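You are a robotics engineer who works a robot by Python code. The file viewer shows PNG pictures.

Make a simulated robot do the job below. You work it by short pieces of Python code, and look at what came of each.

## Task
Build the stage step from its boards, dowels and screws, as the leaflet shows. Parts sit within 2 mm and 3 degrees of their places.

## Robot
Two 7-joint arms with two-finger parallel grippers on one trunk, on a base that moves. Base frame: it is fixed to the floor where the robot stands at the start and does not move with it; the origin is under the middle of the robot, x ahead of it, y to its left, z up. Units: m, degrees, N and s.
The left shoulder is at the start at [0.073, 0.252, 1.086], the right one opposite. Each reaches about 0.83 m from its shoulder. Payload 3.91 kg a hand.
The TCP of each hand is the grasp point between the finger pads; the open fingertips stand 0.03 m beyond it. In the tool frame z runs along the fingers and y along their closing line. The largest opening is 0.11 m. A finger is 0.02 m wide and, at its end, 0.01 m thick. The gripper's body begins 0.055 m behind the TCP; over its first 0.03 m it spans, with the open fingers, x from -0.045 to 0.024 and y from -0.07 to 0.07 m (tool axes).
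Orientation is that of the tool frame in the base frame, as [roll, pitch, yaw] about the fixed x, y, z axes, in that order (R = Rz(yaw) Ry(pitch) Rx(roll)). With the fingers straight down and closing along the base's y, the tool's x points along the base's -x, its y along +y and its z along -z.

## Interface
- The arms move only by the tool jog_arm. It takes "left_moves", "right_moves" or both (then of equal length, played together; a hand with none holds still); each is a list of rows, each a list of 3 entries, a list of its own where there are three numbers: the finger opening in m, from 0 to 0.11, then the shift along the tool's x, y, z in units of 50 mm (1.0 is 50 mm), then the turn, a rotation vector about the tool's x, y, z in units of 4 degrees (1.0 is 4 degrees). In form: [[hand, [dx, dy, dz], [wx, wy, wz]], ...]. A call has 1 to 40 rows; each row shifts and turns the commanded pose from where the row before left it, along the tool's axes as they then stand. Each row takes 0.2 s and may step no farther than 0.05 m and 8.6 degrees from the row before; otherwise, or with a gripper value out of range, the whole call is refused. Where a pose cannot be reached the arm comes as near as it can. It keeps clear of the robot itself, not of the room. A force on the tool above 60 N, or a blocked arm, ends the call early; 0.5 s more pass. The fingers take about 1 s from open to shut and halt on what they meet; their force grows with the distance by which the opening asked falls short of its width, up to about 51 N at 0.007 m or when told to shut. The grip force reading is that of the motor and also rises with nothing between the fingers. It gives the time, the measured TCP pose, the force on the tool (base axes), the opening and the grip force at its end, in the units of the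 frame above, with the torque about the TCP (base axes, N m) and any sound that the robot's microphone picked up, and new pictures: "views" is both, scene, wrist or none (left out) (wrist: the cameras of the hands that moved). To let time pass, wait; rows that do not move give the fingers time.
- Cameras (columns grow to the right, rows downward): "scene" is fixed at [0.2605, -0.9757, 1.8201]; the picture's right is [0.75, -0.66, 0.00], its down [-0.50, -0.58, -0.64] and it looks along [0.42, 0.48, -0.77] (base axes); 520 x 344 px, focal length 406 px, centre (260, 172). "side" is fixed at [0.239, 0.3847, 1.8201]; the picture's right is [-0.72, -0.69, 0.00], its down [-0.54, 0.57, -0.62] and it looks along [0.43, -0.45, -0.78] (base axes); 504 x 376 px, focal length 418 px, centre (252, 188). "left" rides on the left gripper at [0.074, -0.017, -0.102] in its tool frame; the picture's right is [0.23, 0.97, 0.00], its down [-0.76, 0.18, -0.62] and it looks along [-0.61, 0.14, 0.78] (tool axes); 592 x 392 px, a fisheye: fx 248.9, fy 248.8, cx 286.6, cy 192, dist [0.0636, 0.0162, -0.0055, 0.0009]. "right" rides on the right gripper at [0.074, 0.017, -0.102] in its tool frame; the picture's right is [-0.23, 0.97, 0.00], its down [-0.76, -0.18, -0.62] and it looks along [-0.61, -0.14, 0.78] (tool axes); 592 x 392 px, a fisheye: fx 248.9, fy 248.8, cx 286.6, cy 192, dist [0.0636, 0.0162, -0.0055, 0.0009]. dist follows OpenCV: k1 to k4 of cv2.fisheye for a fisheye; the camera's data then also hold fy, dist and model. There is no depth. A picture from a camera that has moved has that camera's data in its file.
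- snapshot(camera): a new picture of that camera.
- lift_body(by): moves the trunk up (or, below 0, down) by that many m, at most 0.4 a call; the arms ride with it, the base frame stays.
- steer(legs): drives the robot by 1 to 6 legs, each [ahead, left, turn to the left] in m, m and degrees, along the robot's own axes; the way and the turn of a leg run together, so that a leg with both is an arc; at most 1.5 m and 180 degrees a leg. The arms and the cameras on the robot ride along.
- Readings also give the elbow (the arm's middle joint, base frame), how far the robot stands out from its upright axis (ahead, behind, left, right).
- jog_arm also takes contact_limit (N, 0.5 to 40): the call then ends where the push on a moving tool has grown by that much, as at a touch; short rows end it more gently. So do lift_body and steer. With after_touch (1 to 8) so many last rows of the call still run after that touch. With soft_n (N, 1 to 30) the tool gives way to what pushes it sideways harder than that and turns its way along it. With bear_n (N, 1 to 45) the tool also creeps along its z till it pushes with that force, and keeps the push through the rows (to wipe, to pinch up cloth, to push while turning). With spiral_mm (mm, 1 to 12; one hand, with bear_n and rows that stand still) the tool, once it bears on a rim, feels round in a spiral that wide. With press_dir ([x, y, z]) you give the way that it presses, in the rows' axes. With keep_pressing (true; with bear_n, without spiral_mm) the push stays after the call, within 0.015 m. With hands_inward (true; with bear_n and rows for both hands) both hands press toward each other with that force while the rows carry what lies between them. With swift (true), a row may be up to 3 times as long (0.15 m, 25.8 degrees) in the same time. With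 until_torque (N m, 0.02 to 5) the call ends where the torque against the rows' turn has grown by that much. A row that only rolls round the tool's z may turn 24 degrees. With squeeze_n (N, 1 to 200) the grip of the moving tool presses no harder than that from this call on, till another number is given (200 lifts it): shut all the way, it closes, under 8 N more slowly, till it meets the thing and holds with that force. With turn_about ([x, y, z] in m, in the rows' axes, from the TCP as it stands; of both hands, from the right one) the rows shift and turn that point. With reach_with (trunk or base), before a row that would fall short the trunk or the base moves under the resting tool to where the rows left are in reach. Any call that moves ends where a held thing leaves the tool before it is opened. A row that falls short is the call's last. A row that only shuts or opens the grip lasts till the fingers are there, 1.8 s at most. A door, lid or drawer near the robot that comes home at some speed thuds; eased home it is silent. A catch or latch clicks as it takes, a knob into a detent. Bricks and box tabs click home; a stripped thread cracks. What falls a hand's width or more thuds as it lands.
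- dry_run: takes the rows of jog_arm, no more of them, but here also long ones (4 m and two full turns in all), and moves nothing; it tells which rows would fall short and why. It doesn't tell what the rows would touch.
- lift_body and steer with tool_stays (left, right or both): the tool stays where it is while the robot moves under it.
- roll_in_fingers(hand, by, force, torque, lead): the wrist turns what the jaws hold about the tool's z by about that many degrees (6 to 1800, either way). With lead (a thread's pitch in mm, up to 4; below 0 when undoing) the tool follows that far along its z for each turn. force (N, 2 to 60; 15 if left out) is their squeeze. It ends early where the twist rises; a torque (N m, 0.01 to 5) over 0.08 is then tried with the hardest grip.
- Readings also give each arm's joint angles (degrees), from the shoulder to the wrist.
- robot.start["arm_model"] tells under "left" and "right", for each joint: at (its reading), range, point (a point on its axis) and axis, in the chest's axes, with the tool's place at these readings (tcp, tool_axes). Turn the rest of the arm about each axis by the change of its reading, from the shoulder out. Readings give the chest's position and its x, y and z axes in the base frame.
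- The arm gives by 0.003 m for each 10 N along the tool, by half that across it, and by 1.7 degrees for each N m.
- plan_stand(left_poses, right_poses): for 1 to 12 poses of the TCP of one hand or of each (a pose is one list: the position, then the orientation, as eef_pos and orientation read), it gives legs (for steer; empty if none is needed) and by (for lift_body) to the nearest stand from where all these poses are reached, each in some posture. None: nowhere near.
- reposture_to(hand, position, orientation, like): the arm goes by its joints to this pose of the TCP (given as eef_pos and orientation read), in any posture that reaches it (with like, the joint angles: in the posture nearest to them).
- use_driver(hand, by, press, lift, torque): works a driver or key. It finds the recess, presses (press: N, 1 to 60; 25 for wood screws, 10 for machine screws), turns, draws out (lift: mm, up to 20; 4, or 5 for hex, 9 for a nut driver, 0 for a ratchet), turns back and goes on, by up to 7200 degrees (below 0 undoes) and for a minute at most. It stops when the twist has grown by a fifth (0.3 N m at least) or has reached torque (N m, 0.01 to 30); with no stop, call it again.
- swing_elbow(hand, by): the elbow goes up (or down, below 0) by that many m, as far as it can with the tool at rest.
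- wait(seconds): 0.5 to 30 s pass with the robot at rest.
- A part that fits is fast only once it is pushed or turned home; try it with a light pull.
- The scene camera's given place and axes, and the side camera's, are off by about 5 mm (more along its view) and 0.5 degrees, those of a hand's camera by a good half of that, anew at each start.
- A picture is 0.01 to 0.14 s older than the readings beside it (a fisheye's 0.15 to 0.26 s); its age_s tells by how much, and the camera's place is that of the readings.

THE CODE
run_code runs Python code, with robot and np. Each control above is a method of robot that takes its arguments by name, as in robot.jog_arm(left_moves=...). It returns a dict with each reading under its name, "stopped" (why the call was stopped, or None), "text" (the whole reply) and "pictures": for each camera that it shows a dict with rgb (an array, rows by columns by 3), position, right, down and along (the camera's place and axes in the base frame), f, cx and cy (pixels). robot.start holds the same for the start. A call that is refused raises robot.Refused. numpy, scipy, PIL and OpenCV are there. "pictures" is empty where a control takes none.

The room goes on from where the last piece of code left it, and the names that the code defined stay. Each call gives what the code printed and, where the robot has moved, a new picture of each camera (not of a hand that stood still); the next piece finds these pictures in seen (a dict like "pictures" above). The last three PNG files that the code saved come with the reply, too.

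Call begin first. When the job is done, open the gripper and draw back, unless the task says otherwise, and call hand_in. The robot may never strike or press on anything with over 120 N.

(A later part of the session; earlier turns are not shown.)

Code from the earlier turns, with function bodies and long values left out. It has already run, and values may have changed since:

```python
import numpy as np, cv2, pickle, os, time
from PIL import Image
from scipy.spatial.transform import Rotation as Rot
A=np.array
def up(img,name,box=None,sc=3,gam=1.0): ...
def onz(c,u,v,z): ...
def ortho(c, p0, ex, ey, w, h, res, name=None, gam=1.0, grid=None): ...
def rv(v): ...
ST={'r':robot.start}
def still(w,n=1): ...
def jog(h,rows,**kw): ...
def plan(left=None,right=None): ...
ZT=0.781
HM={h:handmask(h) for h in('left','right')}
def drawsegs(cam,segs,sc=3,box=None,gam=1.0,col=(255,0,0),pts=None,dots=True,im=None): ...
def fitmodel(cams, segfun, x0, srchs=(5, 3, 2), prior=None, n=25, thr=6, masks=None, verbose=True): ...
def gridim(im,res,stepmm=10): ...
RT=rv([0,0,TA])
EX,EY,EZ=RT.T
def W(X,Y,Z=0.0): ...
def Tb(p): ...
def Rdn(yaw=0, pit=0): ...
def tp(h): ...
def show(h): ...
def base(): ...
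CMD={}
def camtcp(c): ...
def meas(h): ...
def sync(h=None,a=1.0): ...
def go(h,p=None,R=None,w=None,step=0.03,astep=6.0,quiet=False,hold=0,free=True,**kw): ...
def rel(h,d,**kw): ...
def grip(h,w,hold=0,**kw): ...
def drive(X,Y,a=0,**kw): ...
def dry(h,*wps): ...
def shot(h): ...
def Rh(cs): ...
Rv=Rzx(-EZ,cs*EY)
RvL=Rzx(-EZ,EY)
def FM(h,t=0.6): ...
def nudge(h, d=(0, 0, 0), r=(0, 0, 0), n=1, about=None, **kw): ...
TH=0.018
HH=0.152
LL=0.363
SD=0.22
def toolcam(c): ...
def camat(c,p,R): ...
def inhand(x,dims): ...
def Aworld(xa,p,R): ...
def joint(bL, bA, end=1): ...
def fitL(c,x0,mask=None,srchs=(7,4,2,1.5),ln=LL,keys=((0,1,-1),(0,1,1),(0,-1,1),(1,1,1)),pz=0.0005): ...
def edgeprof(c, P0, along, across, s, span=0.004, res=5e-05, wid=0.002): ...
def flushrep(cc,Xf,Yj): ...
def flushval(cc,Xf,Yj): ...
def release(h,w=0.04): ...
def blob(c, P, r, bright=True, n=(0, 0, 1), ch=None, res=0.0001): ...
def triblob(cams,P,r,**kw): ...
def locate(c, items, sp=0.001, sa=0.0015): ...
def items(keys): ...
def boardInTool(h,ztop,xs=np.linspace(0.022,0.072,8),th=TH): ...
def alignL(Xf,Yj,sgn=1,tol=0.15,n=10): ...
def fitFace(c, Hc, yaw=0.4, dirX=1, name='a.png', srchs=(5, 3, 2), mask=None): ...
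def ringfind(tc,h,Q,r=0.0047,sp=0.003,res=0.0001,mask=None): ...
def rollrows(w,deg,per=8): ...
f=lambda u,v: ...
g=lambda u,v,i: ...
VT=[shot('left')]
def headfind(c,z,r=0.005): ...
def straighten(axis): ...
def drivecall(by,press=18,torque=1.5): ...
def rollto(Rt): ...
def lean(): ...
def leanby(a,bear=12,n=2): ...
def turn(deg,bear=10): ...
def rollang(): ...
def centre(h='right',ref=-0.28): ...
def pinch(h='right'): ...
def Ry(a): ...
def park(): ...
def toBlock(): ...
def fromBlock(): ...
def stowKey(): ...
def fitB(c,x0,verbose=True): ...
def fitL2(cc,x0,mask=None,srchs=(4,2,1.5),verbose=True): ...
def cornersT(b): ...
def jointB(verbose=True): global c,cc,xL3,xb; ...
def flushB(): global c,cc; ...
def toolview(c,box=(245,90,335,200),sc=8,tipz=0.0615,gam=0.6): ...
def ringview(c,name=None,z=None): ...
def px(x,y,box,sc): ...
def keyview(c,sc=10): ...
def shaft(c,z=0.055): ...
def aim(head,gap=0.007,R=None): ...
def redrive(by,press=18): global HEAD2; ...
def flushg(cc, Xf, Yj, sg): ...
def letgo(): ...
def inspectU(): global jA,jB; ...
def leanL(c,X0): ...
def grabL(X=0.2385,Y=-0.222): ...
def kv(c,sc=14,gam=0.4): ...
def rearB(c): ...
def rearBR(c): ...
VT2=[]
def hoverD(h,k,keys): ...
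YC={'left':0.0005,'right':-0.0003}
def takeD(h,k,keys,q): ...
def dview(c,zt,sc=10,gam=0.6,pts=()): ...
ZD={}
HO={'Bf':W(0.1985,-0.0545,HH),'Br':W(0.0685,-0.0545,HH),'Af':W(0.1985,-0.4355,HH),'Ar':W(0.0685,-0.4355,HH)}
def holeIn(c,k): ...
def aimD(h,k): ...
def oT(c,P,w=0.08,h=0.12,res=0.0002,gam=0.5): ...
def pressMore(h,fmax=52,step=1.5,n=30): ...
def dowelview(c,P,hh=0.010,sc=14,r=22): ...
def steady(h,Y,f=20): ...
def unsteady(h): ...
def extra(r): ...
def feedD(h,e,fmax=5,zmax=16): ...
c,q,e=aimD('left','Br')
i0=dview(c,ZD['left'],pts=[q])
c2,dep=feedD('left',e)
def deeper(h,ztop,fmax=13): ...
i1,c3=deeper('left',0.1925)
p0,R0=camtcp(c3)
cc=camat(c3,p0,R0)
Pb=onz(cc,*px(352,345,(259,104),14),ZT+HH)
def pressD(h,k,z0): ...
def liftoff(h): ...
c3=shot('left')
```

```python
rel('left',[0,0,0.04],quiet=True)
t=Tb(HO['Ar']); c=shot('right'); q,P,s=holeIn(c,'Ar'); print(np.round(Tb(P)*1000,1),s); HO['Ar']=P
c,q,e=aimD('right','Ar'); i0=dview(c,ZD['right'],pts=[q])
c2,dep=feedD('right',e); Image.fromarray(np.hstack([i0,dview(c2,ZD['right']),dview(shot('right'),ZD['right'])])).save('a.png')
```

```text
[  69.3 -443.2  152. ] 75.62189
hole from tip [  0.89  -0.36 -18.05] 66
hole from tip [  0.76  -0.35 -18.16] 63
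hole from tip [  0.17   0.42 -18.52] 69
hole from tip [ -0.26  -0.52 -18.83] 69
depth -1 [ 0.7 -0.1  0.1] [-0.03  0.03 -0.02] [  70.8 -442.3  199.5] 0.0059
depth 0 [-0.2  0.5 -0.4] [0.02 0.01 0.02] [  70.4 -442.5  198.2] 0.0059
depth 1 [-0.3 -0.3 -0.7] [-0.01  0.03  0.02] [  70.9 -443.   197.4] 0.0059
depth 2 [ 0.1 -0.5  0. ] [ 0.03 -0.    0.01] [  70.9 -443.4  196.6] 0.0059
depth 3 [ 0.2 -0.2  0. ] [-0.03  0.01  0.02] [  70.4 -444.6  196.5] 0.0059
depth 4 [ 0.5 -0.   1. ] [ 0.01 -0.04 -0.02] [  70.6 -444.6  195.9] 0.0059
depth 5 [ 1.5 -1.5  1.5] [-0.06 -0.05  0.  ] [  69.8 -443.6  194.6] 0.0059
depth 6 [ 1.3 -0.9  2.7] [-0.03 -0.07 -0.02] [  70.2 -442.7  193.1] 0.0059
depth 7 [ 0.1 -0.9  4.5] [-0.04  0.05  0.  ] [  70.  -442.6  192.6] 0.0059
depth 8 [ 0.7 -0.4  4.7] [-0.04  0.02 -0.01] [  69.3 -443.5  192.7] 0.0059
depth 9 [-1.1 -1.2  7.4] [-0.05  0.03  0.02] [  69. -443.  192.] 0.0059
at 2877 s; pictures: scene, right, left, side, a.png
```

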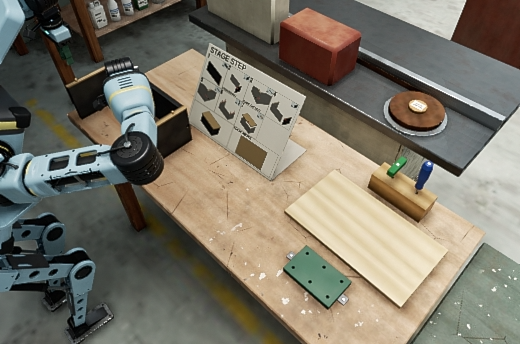

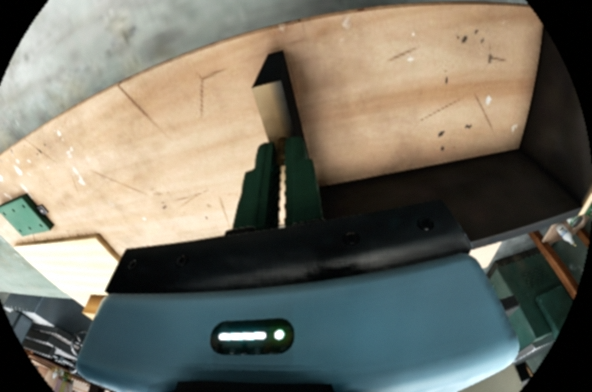

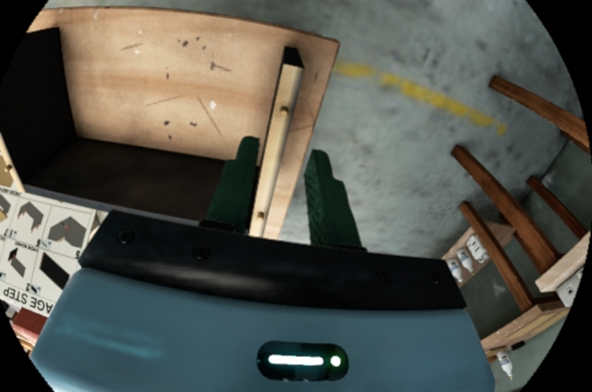

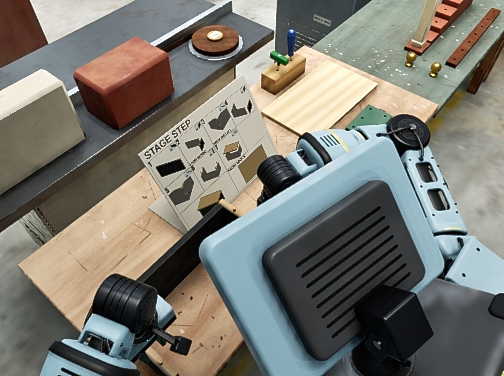

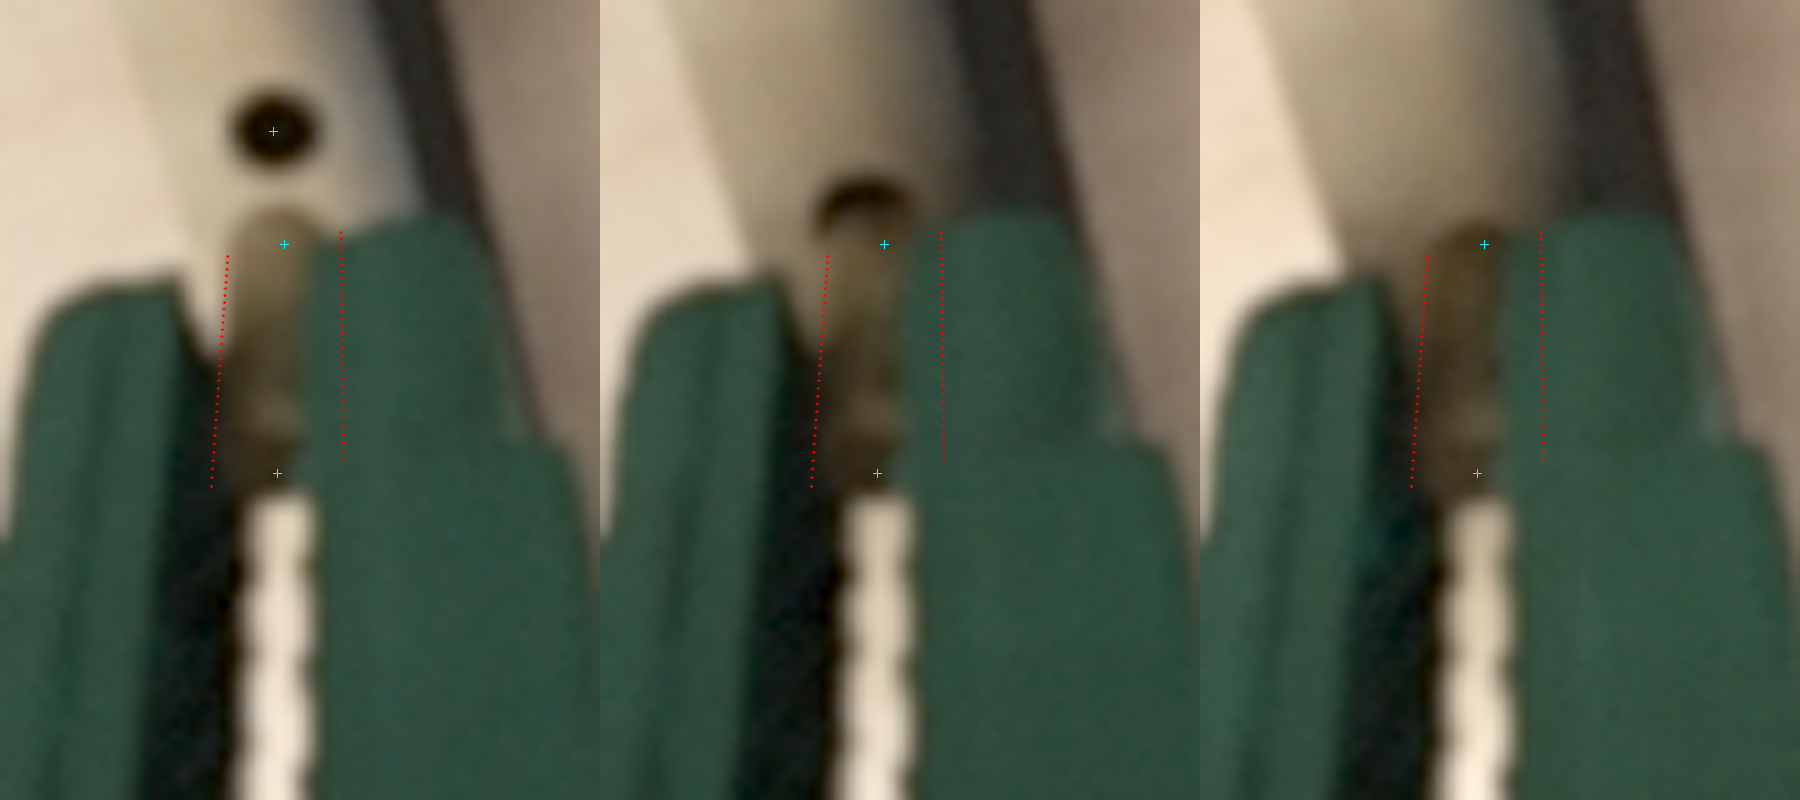

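```python
i1,c3=deeper('right',0.191,fmax=11)
Image.fromarray(dowelview(c3,HO['Ar'],0.022)).save('a.png')
```

```text
[-1.2 -0.   6.4] [  69.8 -442.6  191.6] 0.0059
[ 0.8 -0.4  6.1] [  69.2 -442.5  190.1] 0.0059
(260, 101, 304, 145)
at 2884 s; pictures: scene, right, side, a.png
```

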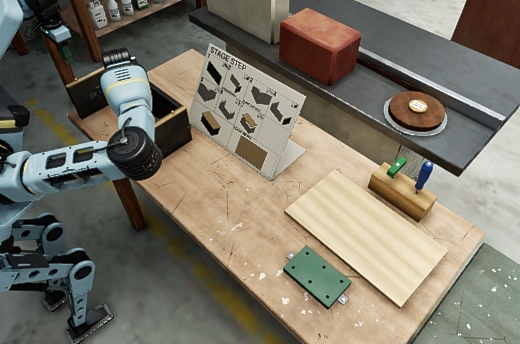

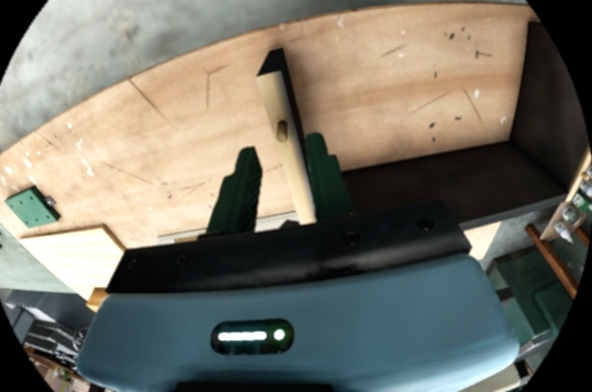

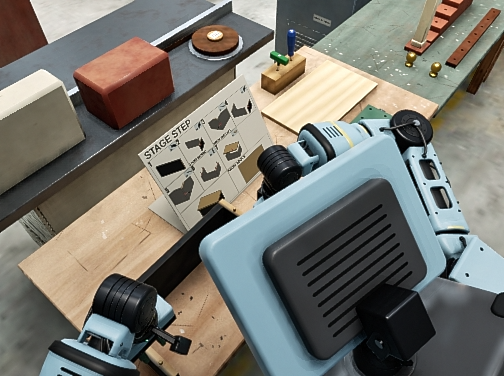

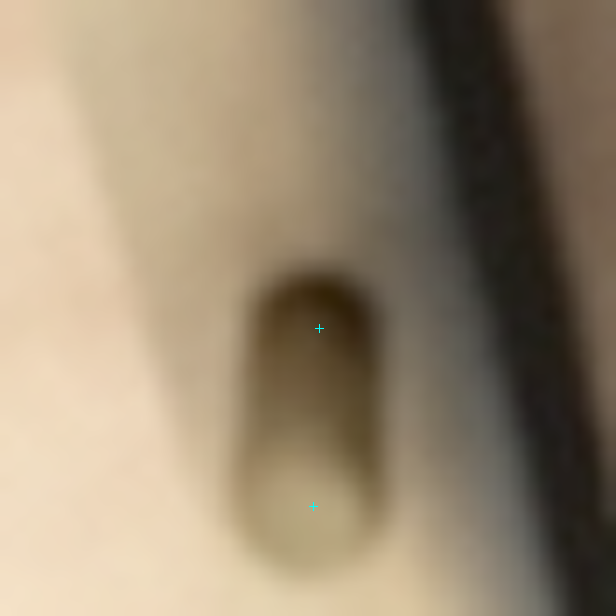

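```python
def pressD(h,k,z0):
    t=Tb(HO[k]); go(h,W(t[0],t[1]-YC[h],0.225),Rdn(),w=0.0,quiet=True,hold=4); go(h,W(t[0],t[1]-YC[h],z0),Rdn(),step=0.005,quiet=True)
    F=np.zeros(3); hist=[]
    for i in range(60):
        r=nudge(h,(0,0,-(2.0 if F[2]<28 else 1.0)),n=2); extra(r); F,M=FM(h,0.5); extra(ST['r']); p=Tb(meas(h)[0]); pr=p[2]*1000-182; hist.append(pr)
        print('%.1f:%.0f(%.0f,%.0f)'%(pr,F[2],F[0],F[1]),end=' ')
        if r['stopped'] or ST['r']['stopped'] or np.hypot(F[0],F[1])>10 or ST['r']['text'].count('stops so far: 2'): print('stop'); break
        if F[2]>48 or (F[2]>44 and pr<9.2): break
    print()
pressD('right','Ar',0.209); liftoff('right'); c3=shot('right'); Image.fromarray(dowelview(c3,HO['Ar'],0.009)).save('a.png')
```

```text
25.6:1(1,-0) 23.3:1(0,0) 22.5:1(-0,1) 22.2:7(-1,0) 22.0:11(-1,-1) 21.0:12(-1,-0) 20.8:16(1,-0) 19.5:18(-1,-0) 18.2:20(-1,-3) 16.2:20(5,-2) 15.2:22(3,2) 14.5:23(2,0) 13.9:31(-0,-1) 12.9:27(-0,1) 12.2:30(2,2) 12.2:28(2,2) 11.8:35(0,3) 11.6:36(-0,3) 10.6:38(1,2) 9.0:33(-3,1) 9.0:37(-3,1) 8.9:38(-3,1) 8.9:44(-2,1) 
right T [  69.4 -443.5  226.1] z [-0.005  0.002 -1.   ] y [0.003 1.    0.002] F [-0.5  0.4 -0.3] M [-0.   -0.02  0.02] w 0.0301 g 0.0 q [138, 46, -90, 113, 105, -96, 68]
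(262, 102, 306, 146)
at 2920 s; pictures: scene, right, side, a.png
```

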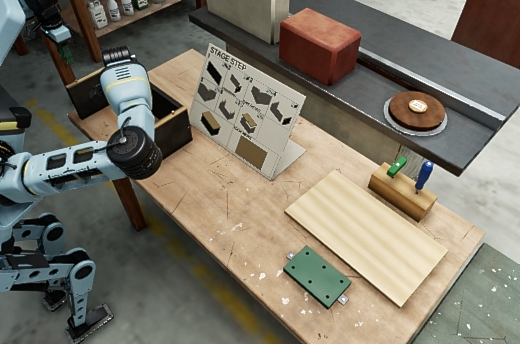

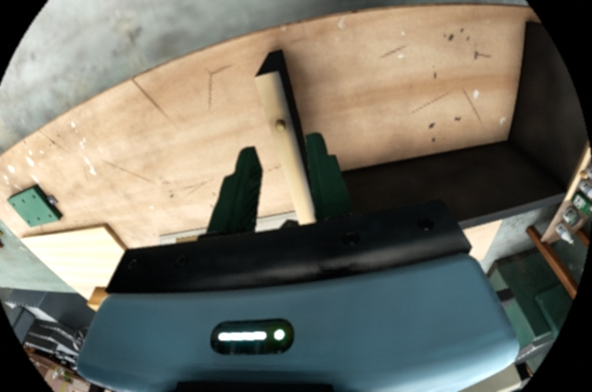

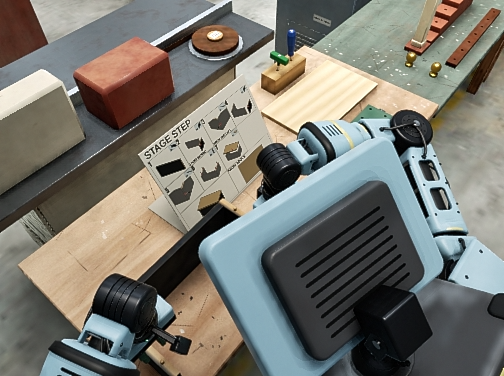

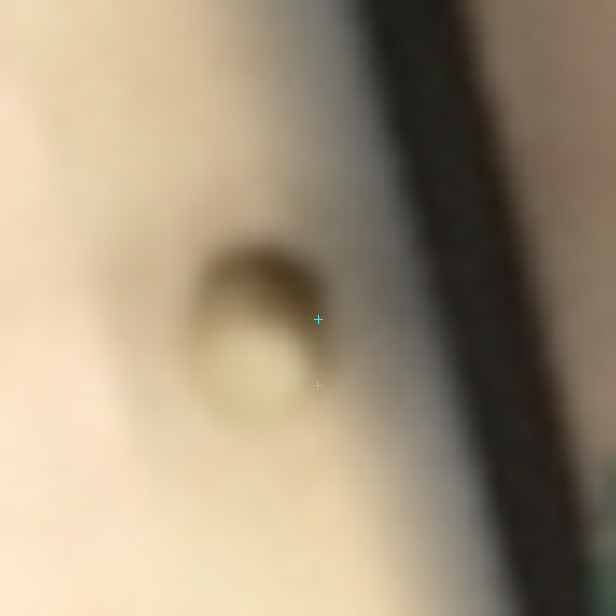

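```python
rel('right',[0,0,0.05],quiet=True); b=base()
go('left',W(b[0]+0.40,b[1]+0.27,0.30),Rdn(),w=0.1,quiet=True)
VU=[]
for P,R in [((0.15,-0.25,0.28),Rdn()),((0.20,-0.25,0.33),Rdn()),((0.13,-0.25,0.30),Rdn(45)),((0.06,-0.25,0.28),Rdn(180))]:
    if np.allclose(R,Rdn(180)): go('right',W(0.10,-0.26,0.30),Rdn(110),w=0.1,astep=8,quiet=True)
    go('right',W(*P),R,w=0.1,astep=8,quiet=True); VU.append(shot('right'))
Image.fromarray(np.vstack([np.hstack([VU[0]['rgb'],VU[1]['rgb']]),np.hstack([VU[2]['rgb'],VU[3]['rgb']])])).save('a.png')
```

```text
at 2934 s; pictures: scene, right, left, side, a.png
```

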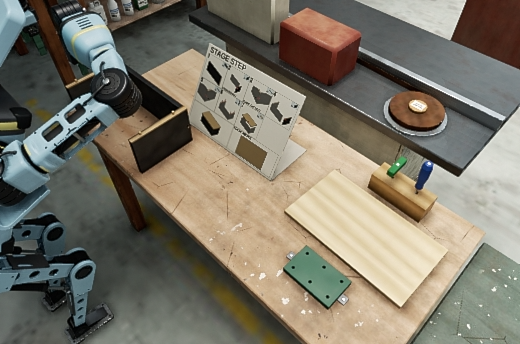

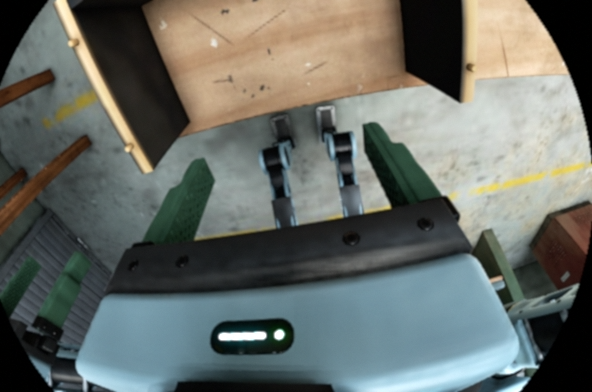

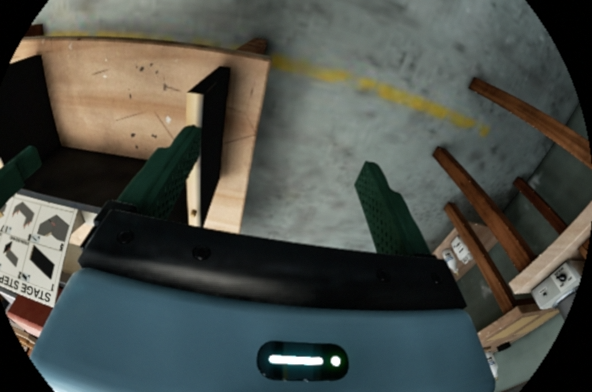

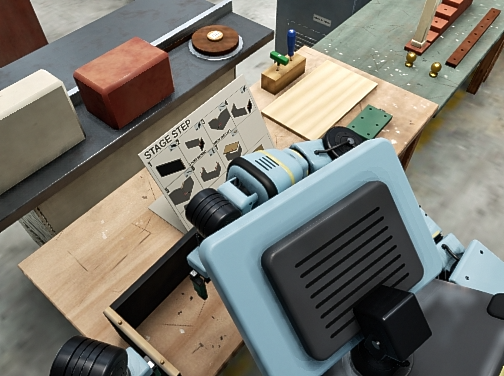

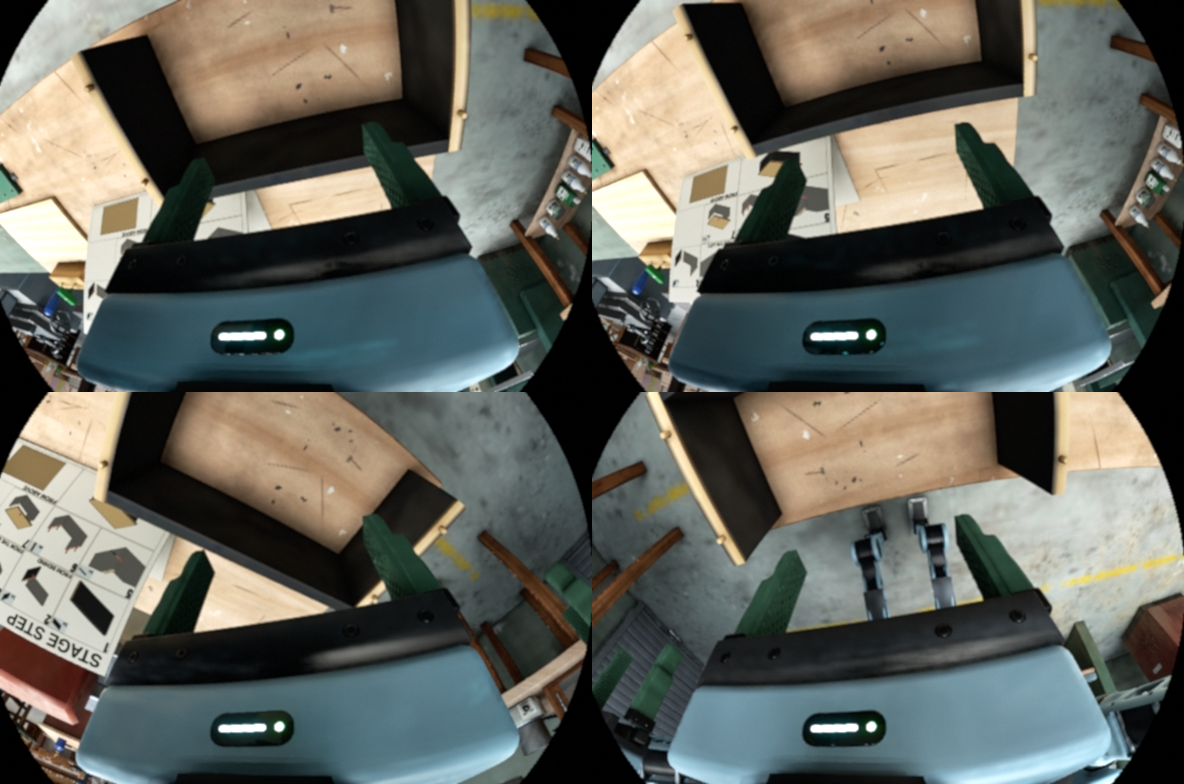

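```python
def Usegs(x):
    # x: X of L's inner face, Y mid, yaw, dz, splay A, splay B (rad, + = rear outward), dW, rx, ry
    R=RT@Rot.from_rotvec([x[7],x[8],x[2]]).as_matrix(); O=W(x[0],x[1],x[3]); f=lambda a,b,c_:O+R@A([a,b,c_]); out={}
    hw=LL/2+x[6]; Ls=SD-TH
    for nm,s,sp in(('A',-1,x[4]),('B',1,x[5])):
        for zn,z in(('bot',0),('top',HH)): out[nm+zn]=(f(0,s*hw,z),f(-Ls,s*(hw+sp*Ls),z))
        out[nm+'end']=(f(-Ls,s*(hw+sp*Ls),0),f(-Ls,s*(hw+sp*Ls),HH))
    out['Lbot']=(f(0,-hw,0),f(0,hw,0)); out['Ltop']=(f(TH,-hw,HH),f(TH,hw,HH)); return out
def fitU(c,x0,m=None):
    p0,R0=camtcp(c); cc=camat(c,p0,R0)
    if m is None:
        g=c['rgb'].astype(int); m=~((g[...,1]>g[...,0]+8)&(g[...,1]>g[...,2]+3)); m=cv2.erode(m.astype(np.uint8),np.ones((9,9),np.uint8)).astype(bool); m[200:]=False
    x,ob=fitmodel([cc],lambda x,cam,k:Usegs(x),x0,(6,3,1.5),n=70,thr=5,masks=[m],prior=[1,1,1,0.003,1,1,0.002,0.004,0.004],verbose=False)
    print('X %.1f Y %.1f yaw %.2f dz %.1f splayA %.2f splayB %.2f dW %.2f rx %.2f ry %.2f'%(x[0]*1e3,x[1]*1e3,np.degrees(x[2]),x[3]*1e3,np.degrees(x[4]),np.degrees(x[5]),x[6]*1e3,np.degrees(x[7]),np.degrees(x[8])),[(o[1],len(o[2])) for o in ob]); return x,cc
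x0=[0.2285,-0.250,0.012,0,0,0,0,0,0]; XU=[]
for c in VU: x,cc=fitU(c,x0); XU.append(x)
x,cc=fitU(VU[1],x0); Image.fromarray(drawsegs(cc,list(Usegs(x).values()),3,(60,0,480,190),gam=0.7)).save('a.png')
```

```text
X 229.2 Y -254.5 yaw 0.62 dz -2.6 splayA 0.44 splayB 0.22 dW 1.63 rx 0.08 ry -0.41 [('Abot', 70), ('Atop', 70), ('Aend', 70), ('Bbot', 53), ('Btop', 52), ('Lbot', 70), ('Ltop', 43)]
X 227.9 Y -252.7 yaw 0.64 dz -2.7 splayA 0.30 splayB 0.26 dW 1.29 rx 0.22 ry -0.37 [('Abot', 70), ('Atop', 70), ('Aend', 70), ('Bbot', 34), ('Btop', 32), ('Lbot', 70), ('Ltop', 69)]
X 228.4 Y -253.7 yaw 0.95 dz -1.6 splayA 0.19 splayB 0.48 dW 1.06 rx 0.09 ry -0.75 [('Abot', 41), ('Atop', 39), ('Bbot', 53), ('Btop', 33), ('Bend', 65), ('Lbot', 70), ('Ltop', 53)]
X 228.3 Y -254.5 yaw 0.73 dz -3.3 splayA 0.13 splayB 0.01 dW 2.44 rx 0.18 ry -0.11 [('Abot', 37), ('Atop', 36), ('Aend', 70), ('Bbot', 70), ('Btop', 70), ('Bend', 61)]
X 227.9 Y -252.7 yaw 0.64 dz -2.7 splayA 0.30 splayB 0.26 dW 1.29 rx 0.22 ry -0.37 [('Abot', 70), ('Atop', 70), ('Aend', 70), ('Bbot', 34), ('Btop', 32), ('Lbot', 70), ('Ltop', 69)]
at 2934 s; pictures: a.png
```

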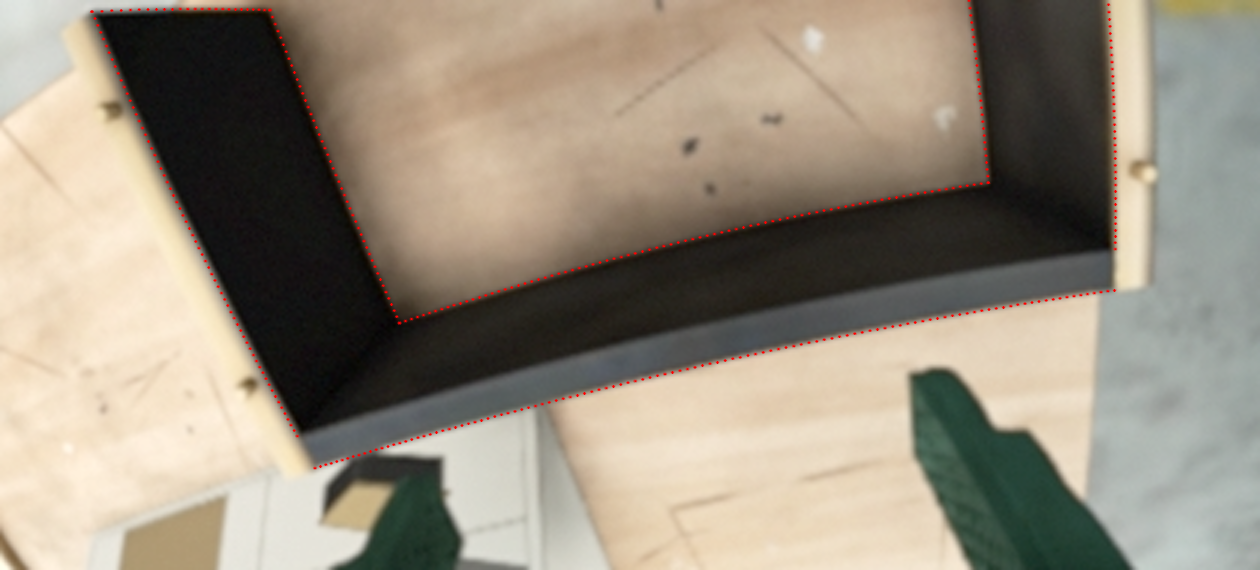

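```python
ims=[]
for c in VT2+[VT[-1]]:
    p0,R0=camtcp(c); cc=camat(c,p0,R0); ims.append(gridim(ortho(cc,W(0.35,-1.05,0.018),-EY,-EX,0.62,0.36,0.001),0.001,50))
Image.fromarray(np.vstack([np.hstack(ims[:2]),np.hstack(ims[2:4])])).save('a.png')
```

```text
at 2934 s; pictures: a.png
```

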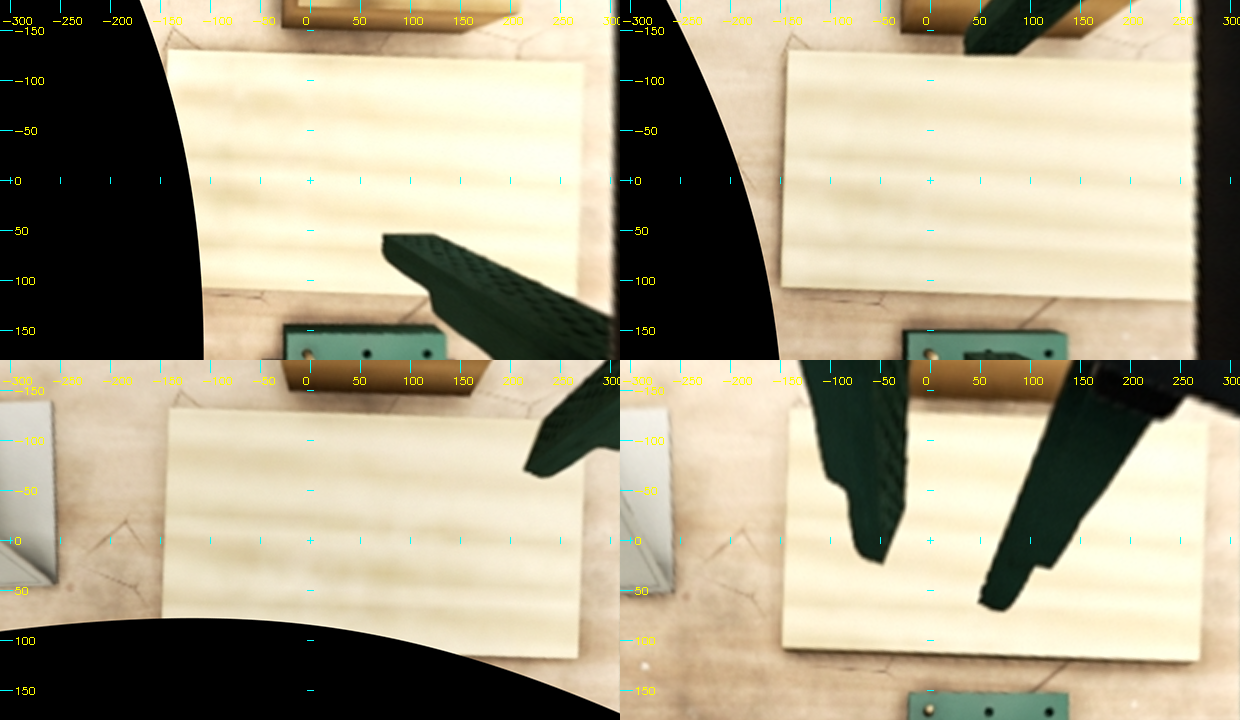

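```python
def greenmask(c):
    g=c['rgb'].astype(int); m=~((g[...,1]>g[...,0]+4)&(g[...,1]>g[...,2]+2)); m&=(g.sum(2)>120); m=cv2.erode(m.astype(np.uint8),np.ones((3,3),np.uint8)).astype(bool)
    gm=((g[...,1]>g[...,0]+4)&(g[...,1]>g[...,2]+2)).astype(np.uint8); gm=cv2.dilate(gm,np.ones((9,9),np.uint8)); return (gm==0)&(HM[c['h']]>0) if False else (gm==0)
cams=[camat(c,*camtcp(c)) for c in VT2]
mk=[]
for c in VT2:
    m=greenmask(c); m[205:]=False; mk.append(m)
def Tsegs(x,cam,keys):
    R=RT@Rot.from_rotvec([0,0,x[2]]).as_matrix(); O=W(x[0],x[1],0.018); P=[O+R@A([i*x[3]/2,j*x[4]/2,0]) for i,j in((-1,-1),(-1,1),(1,1),(1,-1))]
    return {i:(P[i],P[(i+1)%4]) for i in range(4)}
xT,ob=fitmodel(cams,Tsegs,[0.356,-1.113,-0.024,0.238,0.417],(5,3,1.5),n=60,thr=4,masks=mk); print(np.round(xT*1000,1),np.degrees(xT[2]),[(o[0],o[1],len(o[2])) for o in ob])
for c,m in zip(cams,mk):
    x,ob=fitmodel([c],Tsegs,xT,(2,1.5),n=60,thr=4,masks=[m],prior=[.01,.01,.01,.01,.01],verbose=False); print(np.round(x*1000,1))
Image.fromarray(np.vstack([drawsegs(c,list(Tsegs(xT,c,None).values()),2,(0,0,592,230)) for c in cams[1:]])).save('a.png')
RTop=RT@rv([0,0,np.degrees(xT[2])])
print(plan(left=[(W(0.345,-0.894,0.032),RvL),(W(0.15,-0.894,0.25),RvL)],right=[(W(0.335,-1.331,0.032),Rv),(W(0.14,-1.331,0.25),Rv)])['text'][:1])
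```

```text
fit n 567 med 0.32 px
[  355.3 -1112.9   -33.7   237.8   417.3] -1.9304014216056493 [(0, 0, 33), (0, 1, 3), (0, 2, 51), (1, 0, 50), (1, 1, 60), (1, 2, 32), (2, 0, 12), (2, 1, 53), (2, 2, 54), (2, 3, 50), (3, 0, 60), (3, 1, 60), (3, 3, 49)]
[  355.7 -1112.    -34.4   237.    417.9]
[  355.2 -1112.5   -32.7   237.3   417.5]
[  357.3 -1113.    -33.6   237.3   416.9]
[  354.9 -1114.4   -34.    238.1   418. ]
legs: [[0.225, -0.675, 0.0]]
by: 0.0
l
at 2934 s; pictures: scene, side, a.png
```

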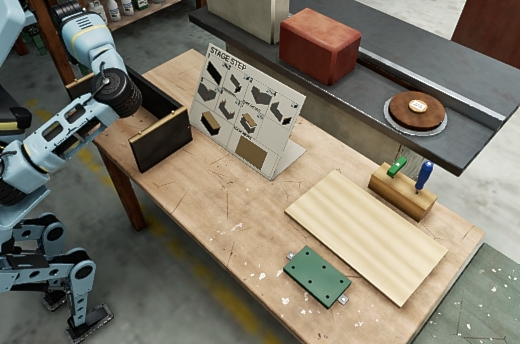

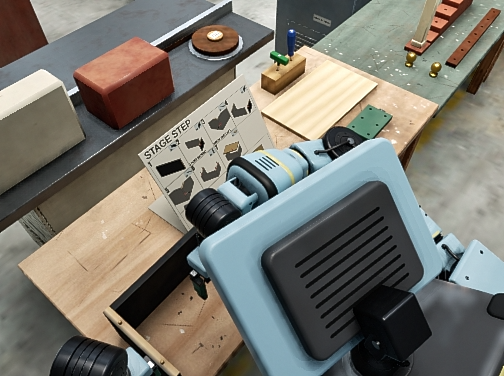

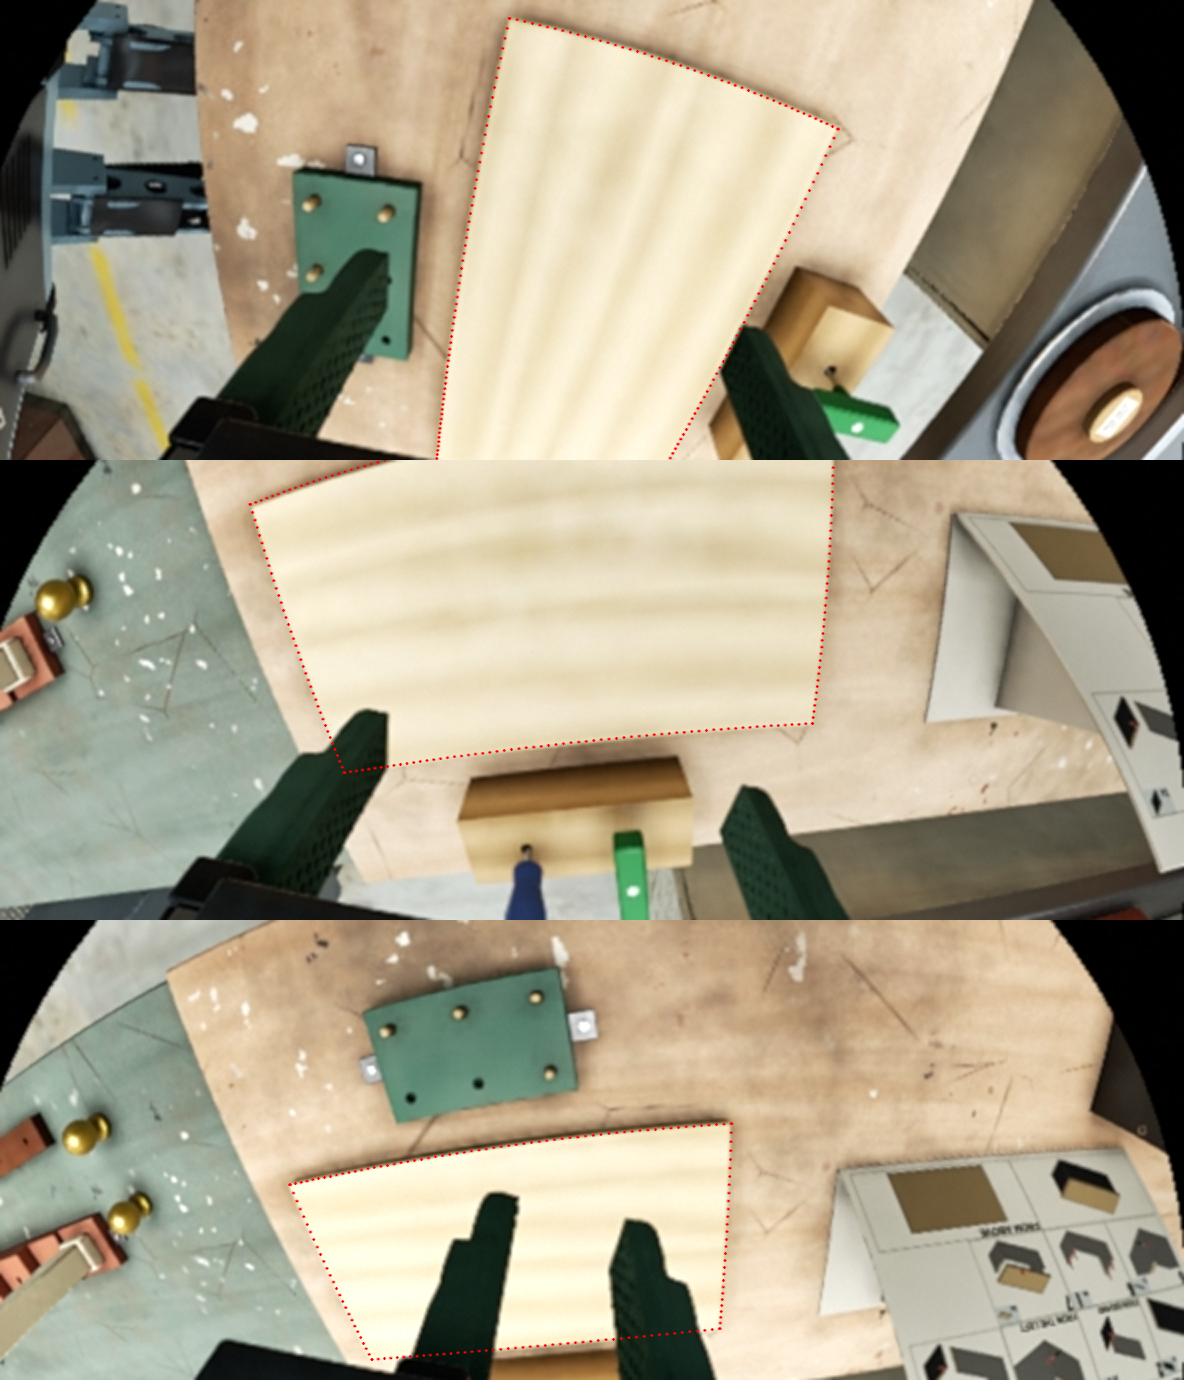

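```python
b=base()
go('right',W(b[0]+0.42,b[1]-0.12,0.29),Rdn(135),w=0.10,astep=8,quiet=True); go('right',W(b[0]+0.39,b[1]-0.23,0.29),Rv,astep=8,quiet=True)
go('left',W(b[0]+0.39,b[1]+0.23,0.29),RvL,w=0.10,astep=8,quiet=True)
drive(-0.42,-0.25); drive(-0.42,-1.113); drive(-0.22,-1.113); show('left'); show('right')
TC=W(0.3555,-1.113,0.009); TYAW=-1.93; TL,TW=0.4168,0.2368
def Tpose(h,C,yaw,gap,dz=0.023,dx=0.0):
    s=1 if h=='left' else -1; Rz=RT@rv([0,0,yaw]); return C+Rz@A([dx,s*(TL/2+0.010+gap),dz]),Rz@RT.T@(RvL if h=='left' else Rv)
for h in('left','right'):
    p,R=Tpose(h,TC,TYAW,0.008,dx=-0.01); dry(h,(p+EZ*0.15-EX*0.08,R),(p+EZ*0.05,R),(p,R),(p+EZ*0.05,R),(p+EZ*0.05-EX*0.15,R),(p+EZ*0.2-EX*0.15,R))
```

```text
base [-0.4176 -0.2534  0.3508] None
base [-0.4155 -1.099   0.9508] None
base [-0.2204 -1.1148  0.0508] None
left T [ 167.9 -886.8  289.3] z [ 0.     0.002 -1.   ] y [ 1.    -0.003 -0.   ] F [ 0.1 -0.1 -0.8] M [ 0.01 -0.   -0.01] w 0.1006 g 0.1 q [141, 54, -78, 122, 115, -106, -16]
right T [  166.8 -1346.4   290.4] z [-0.005  0.    -1.   ] y [-1.     0.001  0.005] F [-0.4  0.5  0.6] M [-0.   -0.03  0.05] w 0.0998 g 0.0 q [150, 54, -90, 122, 118, -101, -19]
2 4 5 6 8 10 every row is in reach
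2 4 5 6 8 10 every row is in reach
at 2953 s; pictures: scene, right, left, side
```

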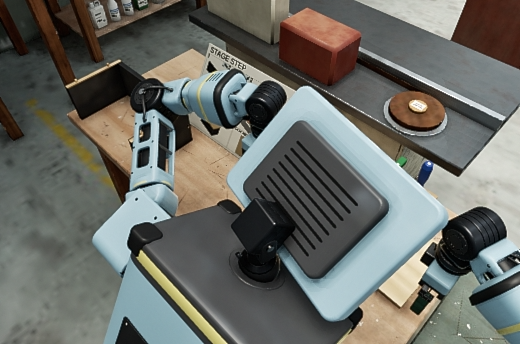

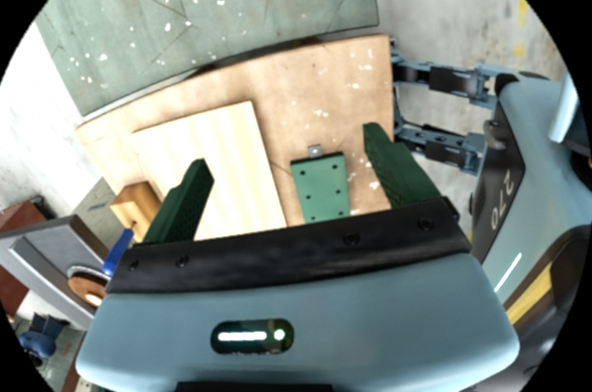

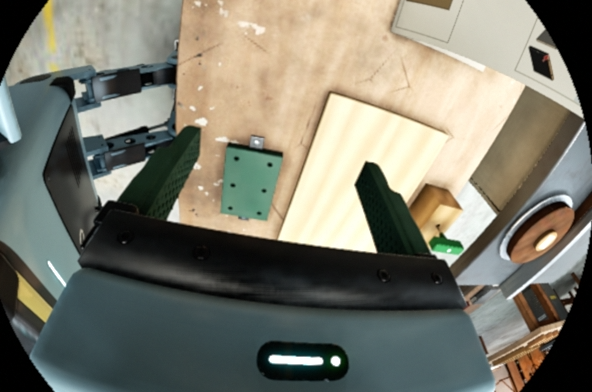

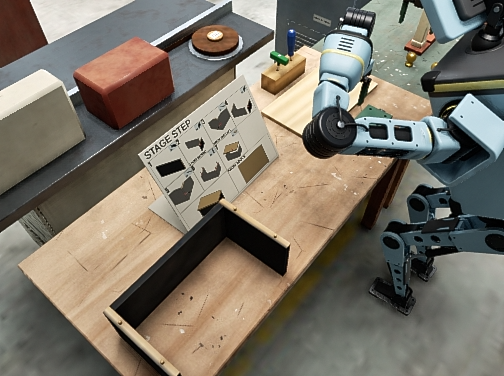

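```python
HT={}
for h in('right','left'):
    p,R=Tpose(h,TC,TYAW,0.006,dx=-0.012); go(h,p+EZ*0.15-EX*0.08,R,quiet=True); go(h,p+EZ*0.07-EX*0.04,R,step=0.02,quiet=True,contact_limit=6); go(h,p+EZ*0.035,R,step=0.01,contact_limit=6)
    print('elbow',np.round(Tb(ST['r'][h+'_elbow']),3)); HT[h]=shot(h)
def Tfit(c,x0,z=0.018):
    cc=camat(c,*camtcp(c)); m=greenmask(c); m[205:]=False
    def sf(x,cam,k):
        R=RT@Rot.from_rotvec([0,0,x[2]]).as_matrix(); O=W(x[0],x[1],z); P=[O+R@A([i*(TW+0.0006)/2,j*(TL+0.0006)/2,0]) for i,j in((-1,-1),(-1,1),(1,1),(1,-1))]
        return {i:(P[i],P[(i+1)%4]) for i in range(4)}
    x,ob=fitmodel([cc],sf,x0,(5,3,1.5),n=80,thr=4,masks=[m],verbose=False); print(np.round(x[:2]*1000,1),'yaw %.2f'%np.degrees(x[2]),[(o[1],len(o[2])) for o in ob]); return x,drawsegs(cc,list(sf(x,cc,0).values()),2,(0,0,592,250))
ims=[]
for h in('left','right'): x,im=Tfit(HT[h],[0.3555,-1.113,np.radians(TYAW)]); ims.append(im)
Image.fromarray(np.vstack(ims)).save('a.png')
```

```text
go err 2.1mm 0.3deg right T [  336.4 -1335.1    66. ] z [-0.    -0.003 -1.   ] y [-0.999  0.038 -0.   ] F [-0.1 -0.2 -1.1] M [ 0.01 -0.01 -0.01] w 0.0998 g 0.0 q [126, 39, -103, 92, 93, -80, -35]
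elbow [ 0.129 -1.557  0.313]
go err 1.7mm 0.2deg left T [ 349.4 -887.8   67.3] z [ 0.     0.003 -1.   ] y [ 0.999 -0.034 -0.   ] F [-0.9  0.1  1.2] M [ 0.03 -0.    0.01] w 0.1006 g 0.0 q [116, 40, -91, 89, 86, -86, -43]
elbow [ 0.126 -0.674  0.283]
Traceback (most recent call last):
  File "code206", line 12, in <module>
    for h in('left','right'): x,im=Tfit(HT[h],[0.3555,-1.113,np.radians(TYAW)]); ims.append(im)
                                   ~~~~^^^^^^^^^^^^^^^^^^^^^^^^^^^^^^^^^^^^^^^^
  File "code206", line 10, in Tfit
    x,ob=fitmodel([cc],sf,x0,(5,3,1.5),n=80,thr=4,masks=[m],verbose=False); print(np.round(x[:2]*1000,1),'yaw %.2f'%np.degrees(x[2]),[(o[1],len(o[2])) for o in ob]); return x,drawsegs(cc,list(sf(x,cc,0).values()),2,(0,0,592,250))
         ~~~~~~~~^^^^^^^^^^^^^^^^^^^^^^^^^^^^^^^^^^^^^^^^^^^^^^^^^^^^^^^^^
ValueError: need at least one array to concatenate
at 2971 s; pictures: scene, right, left, side
```

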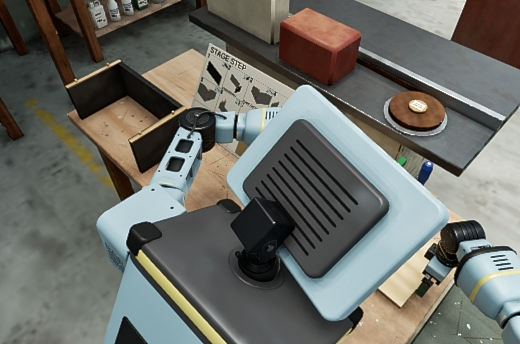

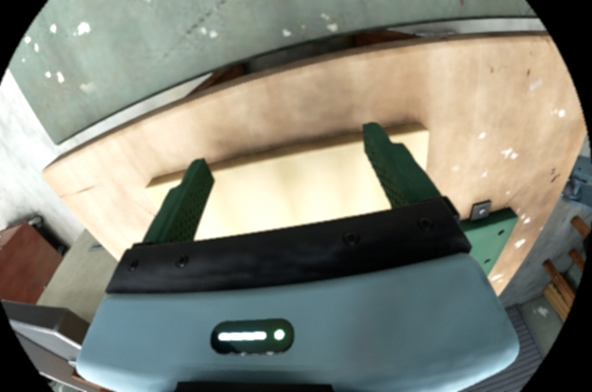

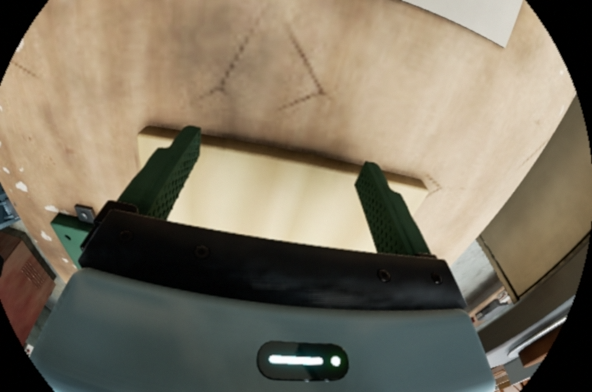

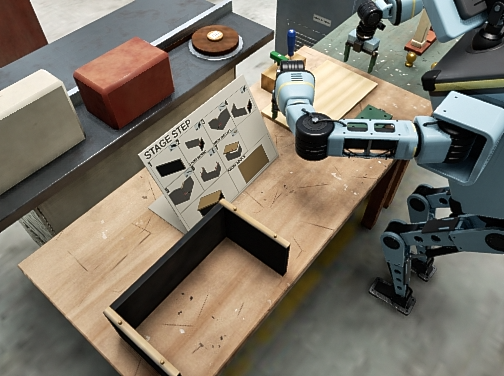

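```python
def Tfit(c,x0,z=0.018,keys=None):
    cc=camat(c,*camtcp(c)); m=greenmask(c); m[205:]=False
    def sf(x,cam,k):
        R=RT@Rot.from_rotvec([0,0,x[2]]).as_matrix(); O=W(x[0],x[1],z); P=[O+R@A([i*(TW+0.0006)/2,j*(TL+0.0006)/2,0]) for i,j in((-1,-1),(-1,1),(1,1),(1,-1))]
        return {i:(P[i],P[(i+1)%4]) for i in range(4)}
    x,ob=fitmodel([cc],sf,x0,(3,2,1.5),n=120,thr=3,masks=[m],prior=[.003,.003,.01],verbose=False); print(np.round(x[:2]*1000,1),'yaw %.2f'%np.degrees(x[2]),[(o[1],len(o[2])) for o in ob]); return x,drawsegs(cc,list(sf(x,cc,0).values()),3,(90,90,480,240))
ims=[]
for h in('left','right'): x,im=Tfit(HT[h],[0.3555,-1.113,np.radians(TYAW)]); ims.append(im)
Image.fromarray(np.vstack(ims)).save('a.png')
```

```text
[  357.3 -1110.2] yaw -1.66 [(0, 4), (1, 88)]
[  356.6 -1115.4] yaw -1.90 [(0, 5), (3, 88)]
at 2971 s; pictures: a.png
```

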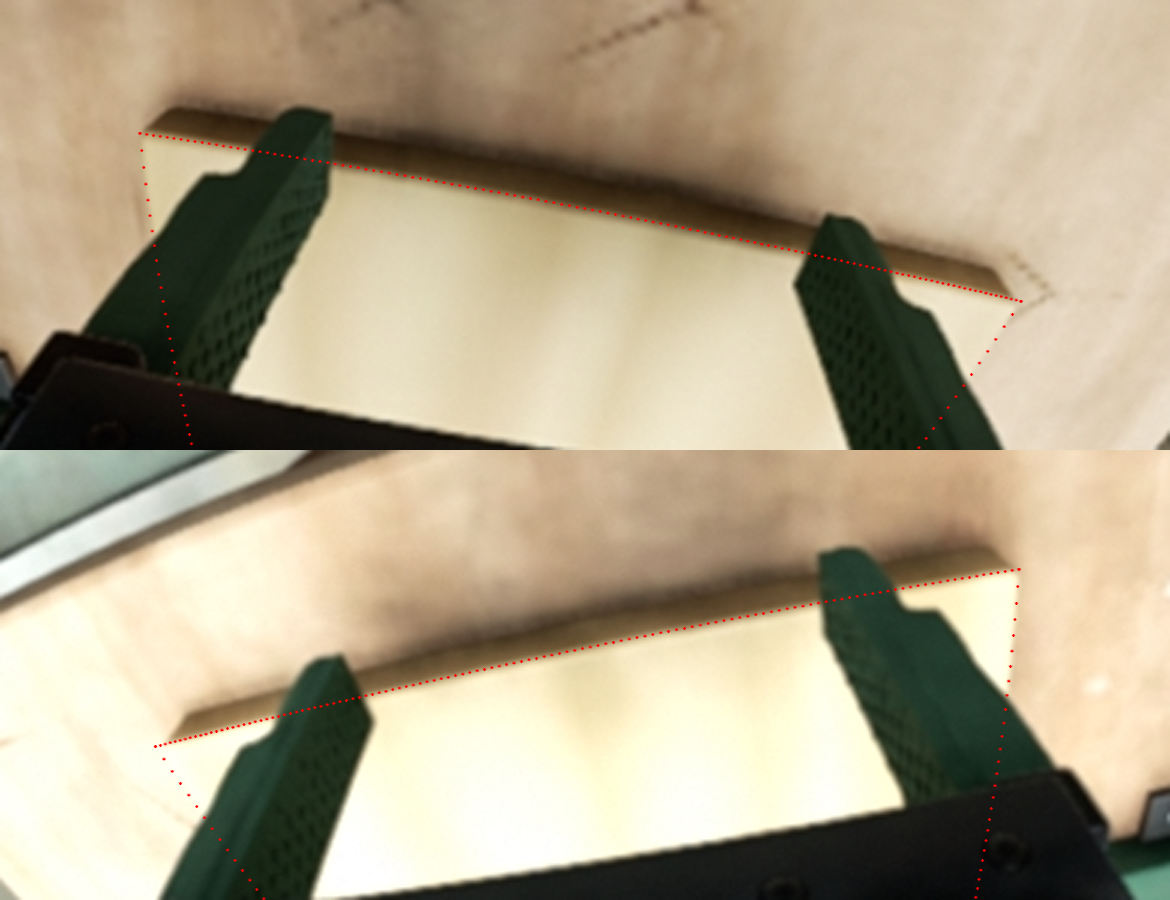

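```python
ZTAB={}
for h in('right','left'):
    s=1 if h=='left' else -1
    nudge(h,(0,s*2,-28),n=8,contact_limit=4); extra(ST['r'])
    for i in range(14):
        nudge(h,(0,0,-1)); F,M=FM(h,0.5)
        if F[2]>2.5: break
    ZTAB[h]=Tb(meas(h)[0])[2]; print(h,'table at',np.round(ZTAB[h]*1000,1),np.round(F,1),np.round(M,2))
    nudge(h,(0,0,(ZTAB[h]-Tb(CMD[h][0])[2])*1000+1.8)); F,M=FM(h,0.5); print(np.round(F,1)); show(h)
up(shot('left'),'a.png',sc=2,gam=0.7)
```

```text
right table at 27.7 [ 1.1 -0.9  3.5] [-0.    0.1   0.03]
[ 0.2 -1.  -0.2]
right T [  334.4 -1338.5    30.6] z [ 0.002 -0.004 -1.   ] y [-0.999  0.037 -0.002] F [ 0.2 -1.  -0.2] M [-0.   -0.04 -0.03] w 0.0999 g 0.1 q [121, 38, -105, 91, 90, -75, -36]
left table at 29.0 [ 0.5 -0.1  4.4] [-0.05  0.02 -0.01]
[-0.8  0.5 -0.5]
left T [ 349.9 -885.1   30.5] z [ 0.     0.003 -1.   ] y [ 0.999 -0.034 -0.   ] F [-0.8  0.5 -0.5] M [-0.03  0.03 -0.01] w 0.1002 g 0.1 q [114, 40, -94, 88, 85, -82, -43]
at 3001 s; pictures: scene, right, left, side, a.png
```

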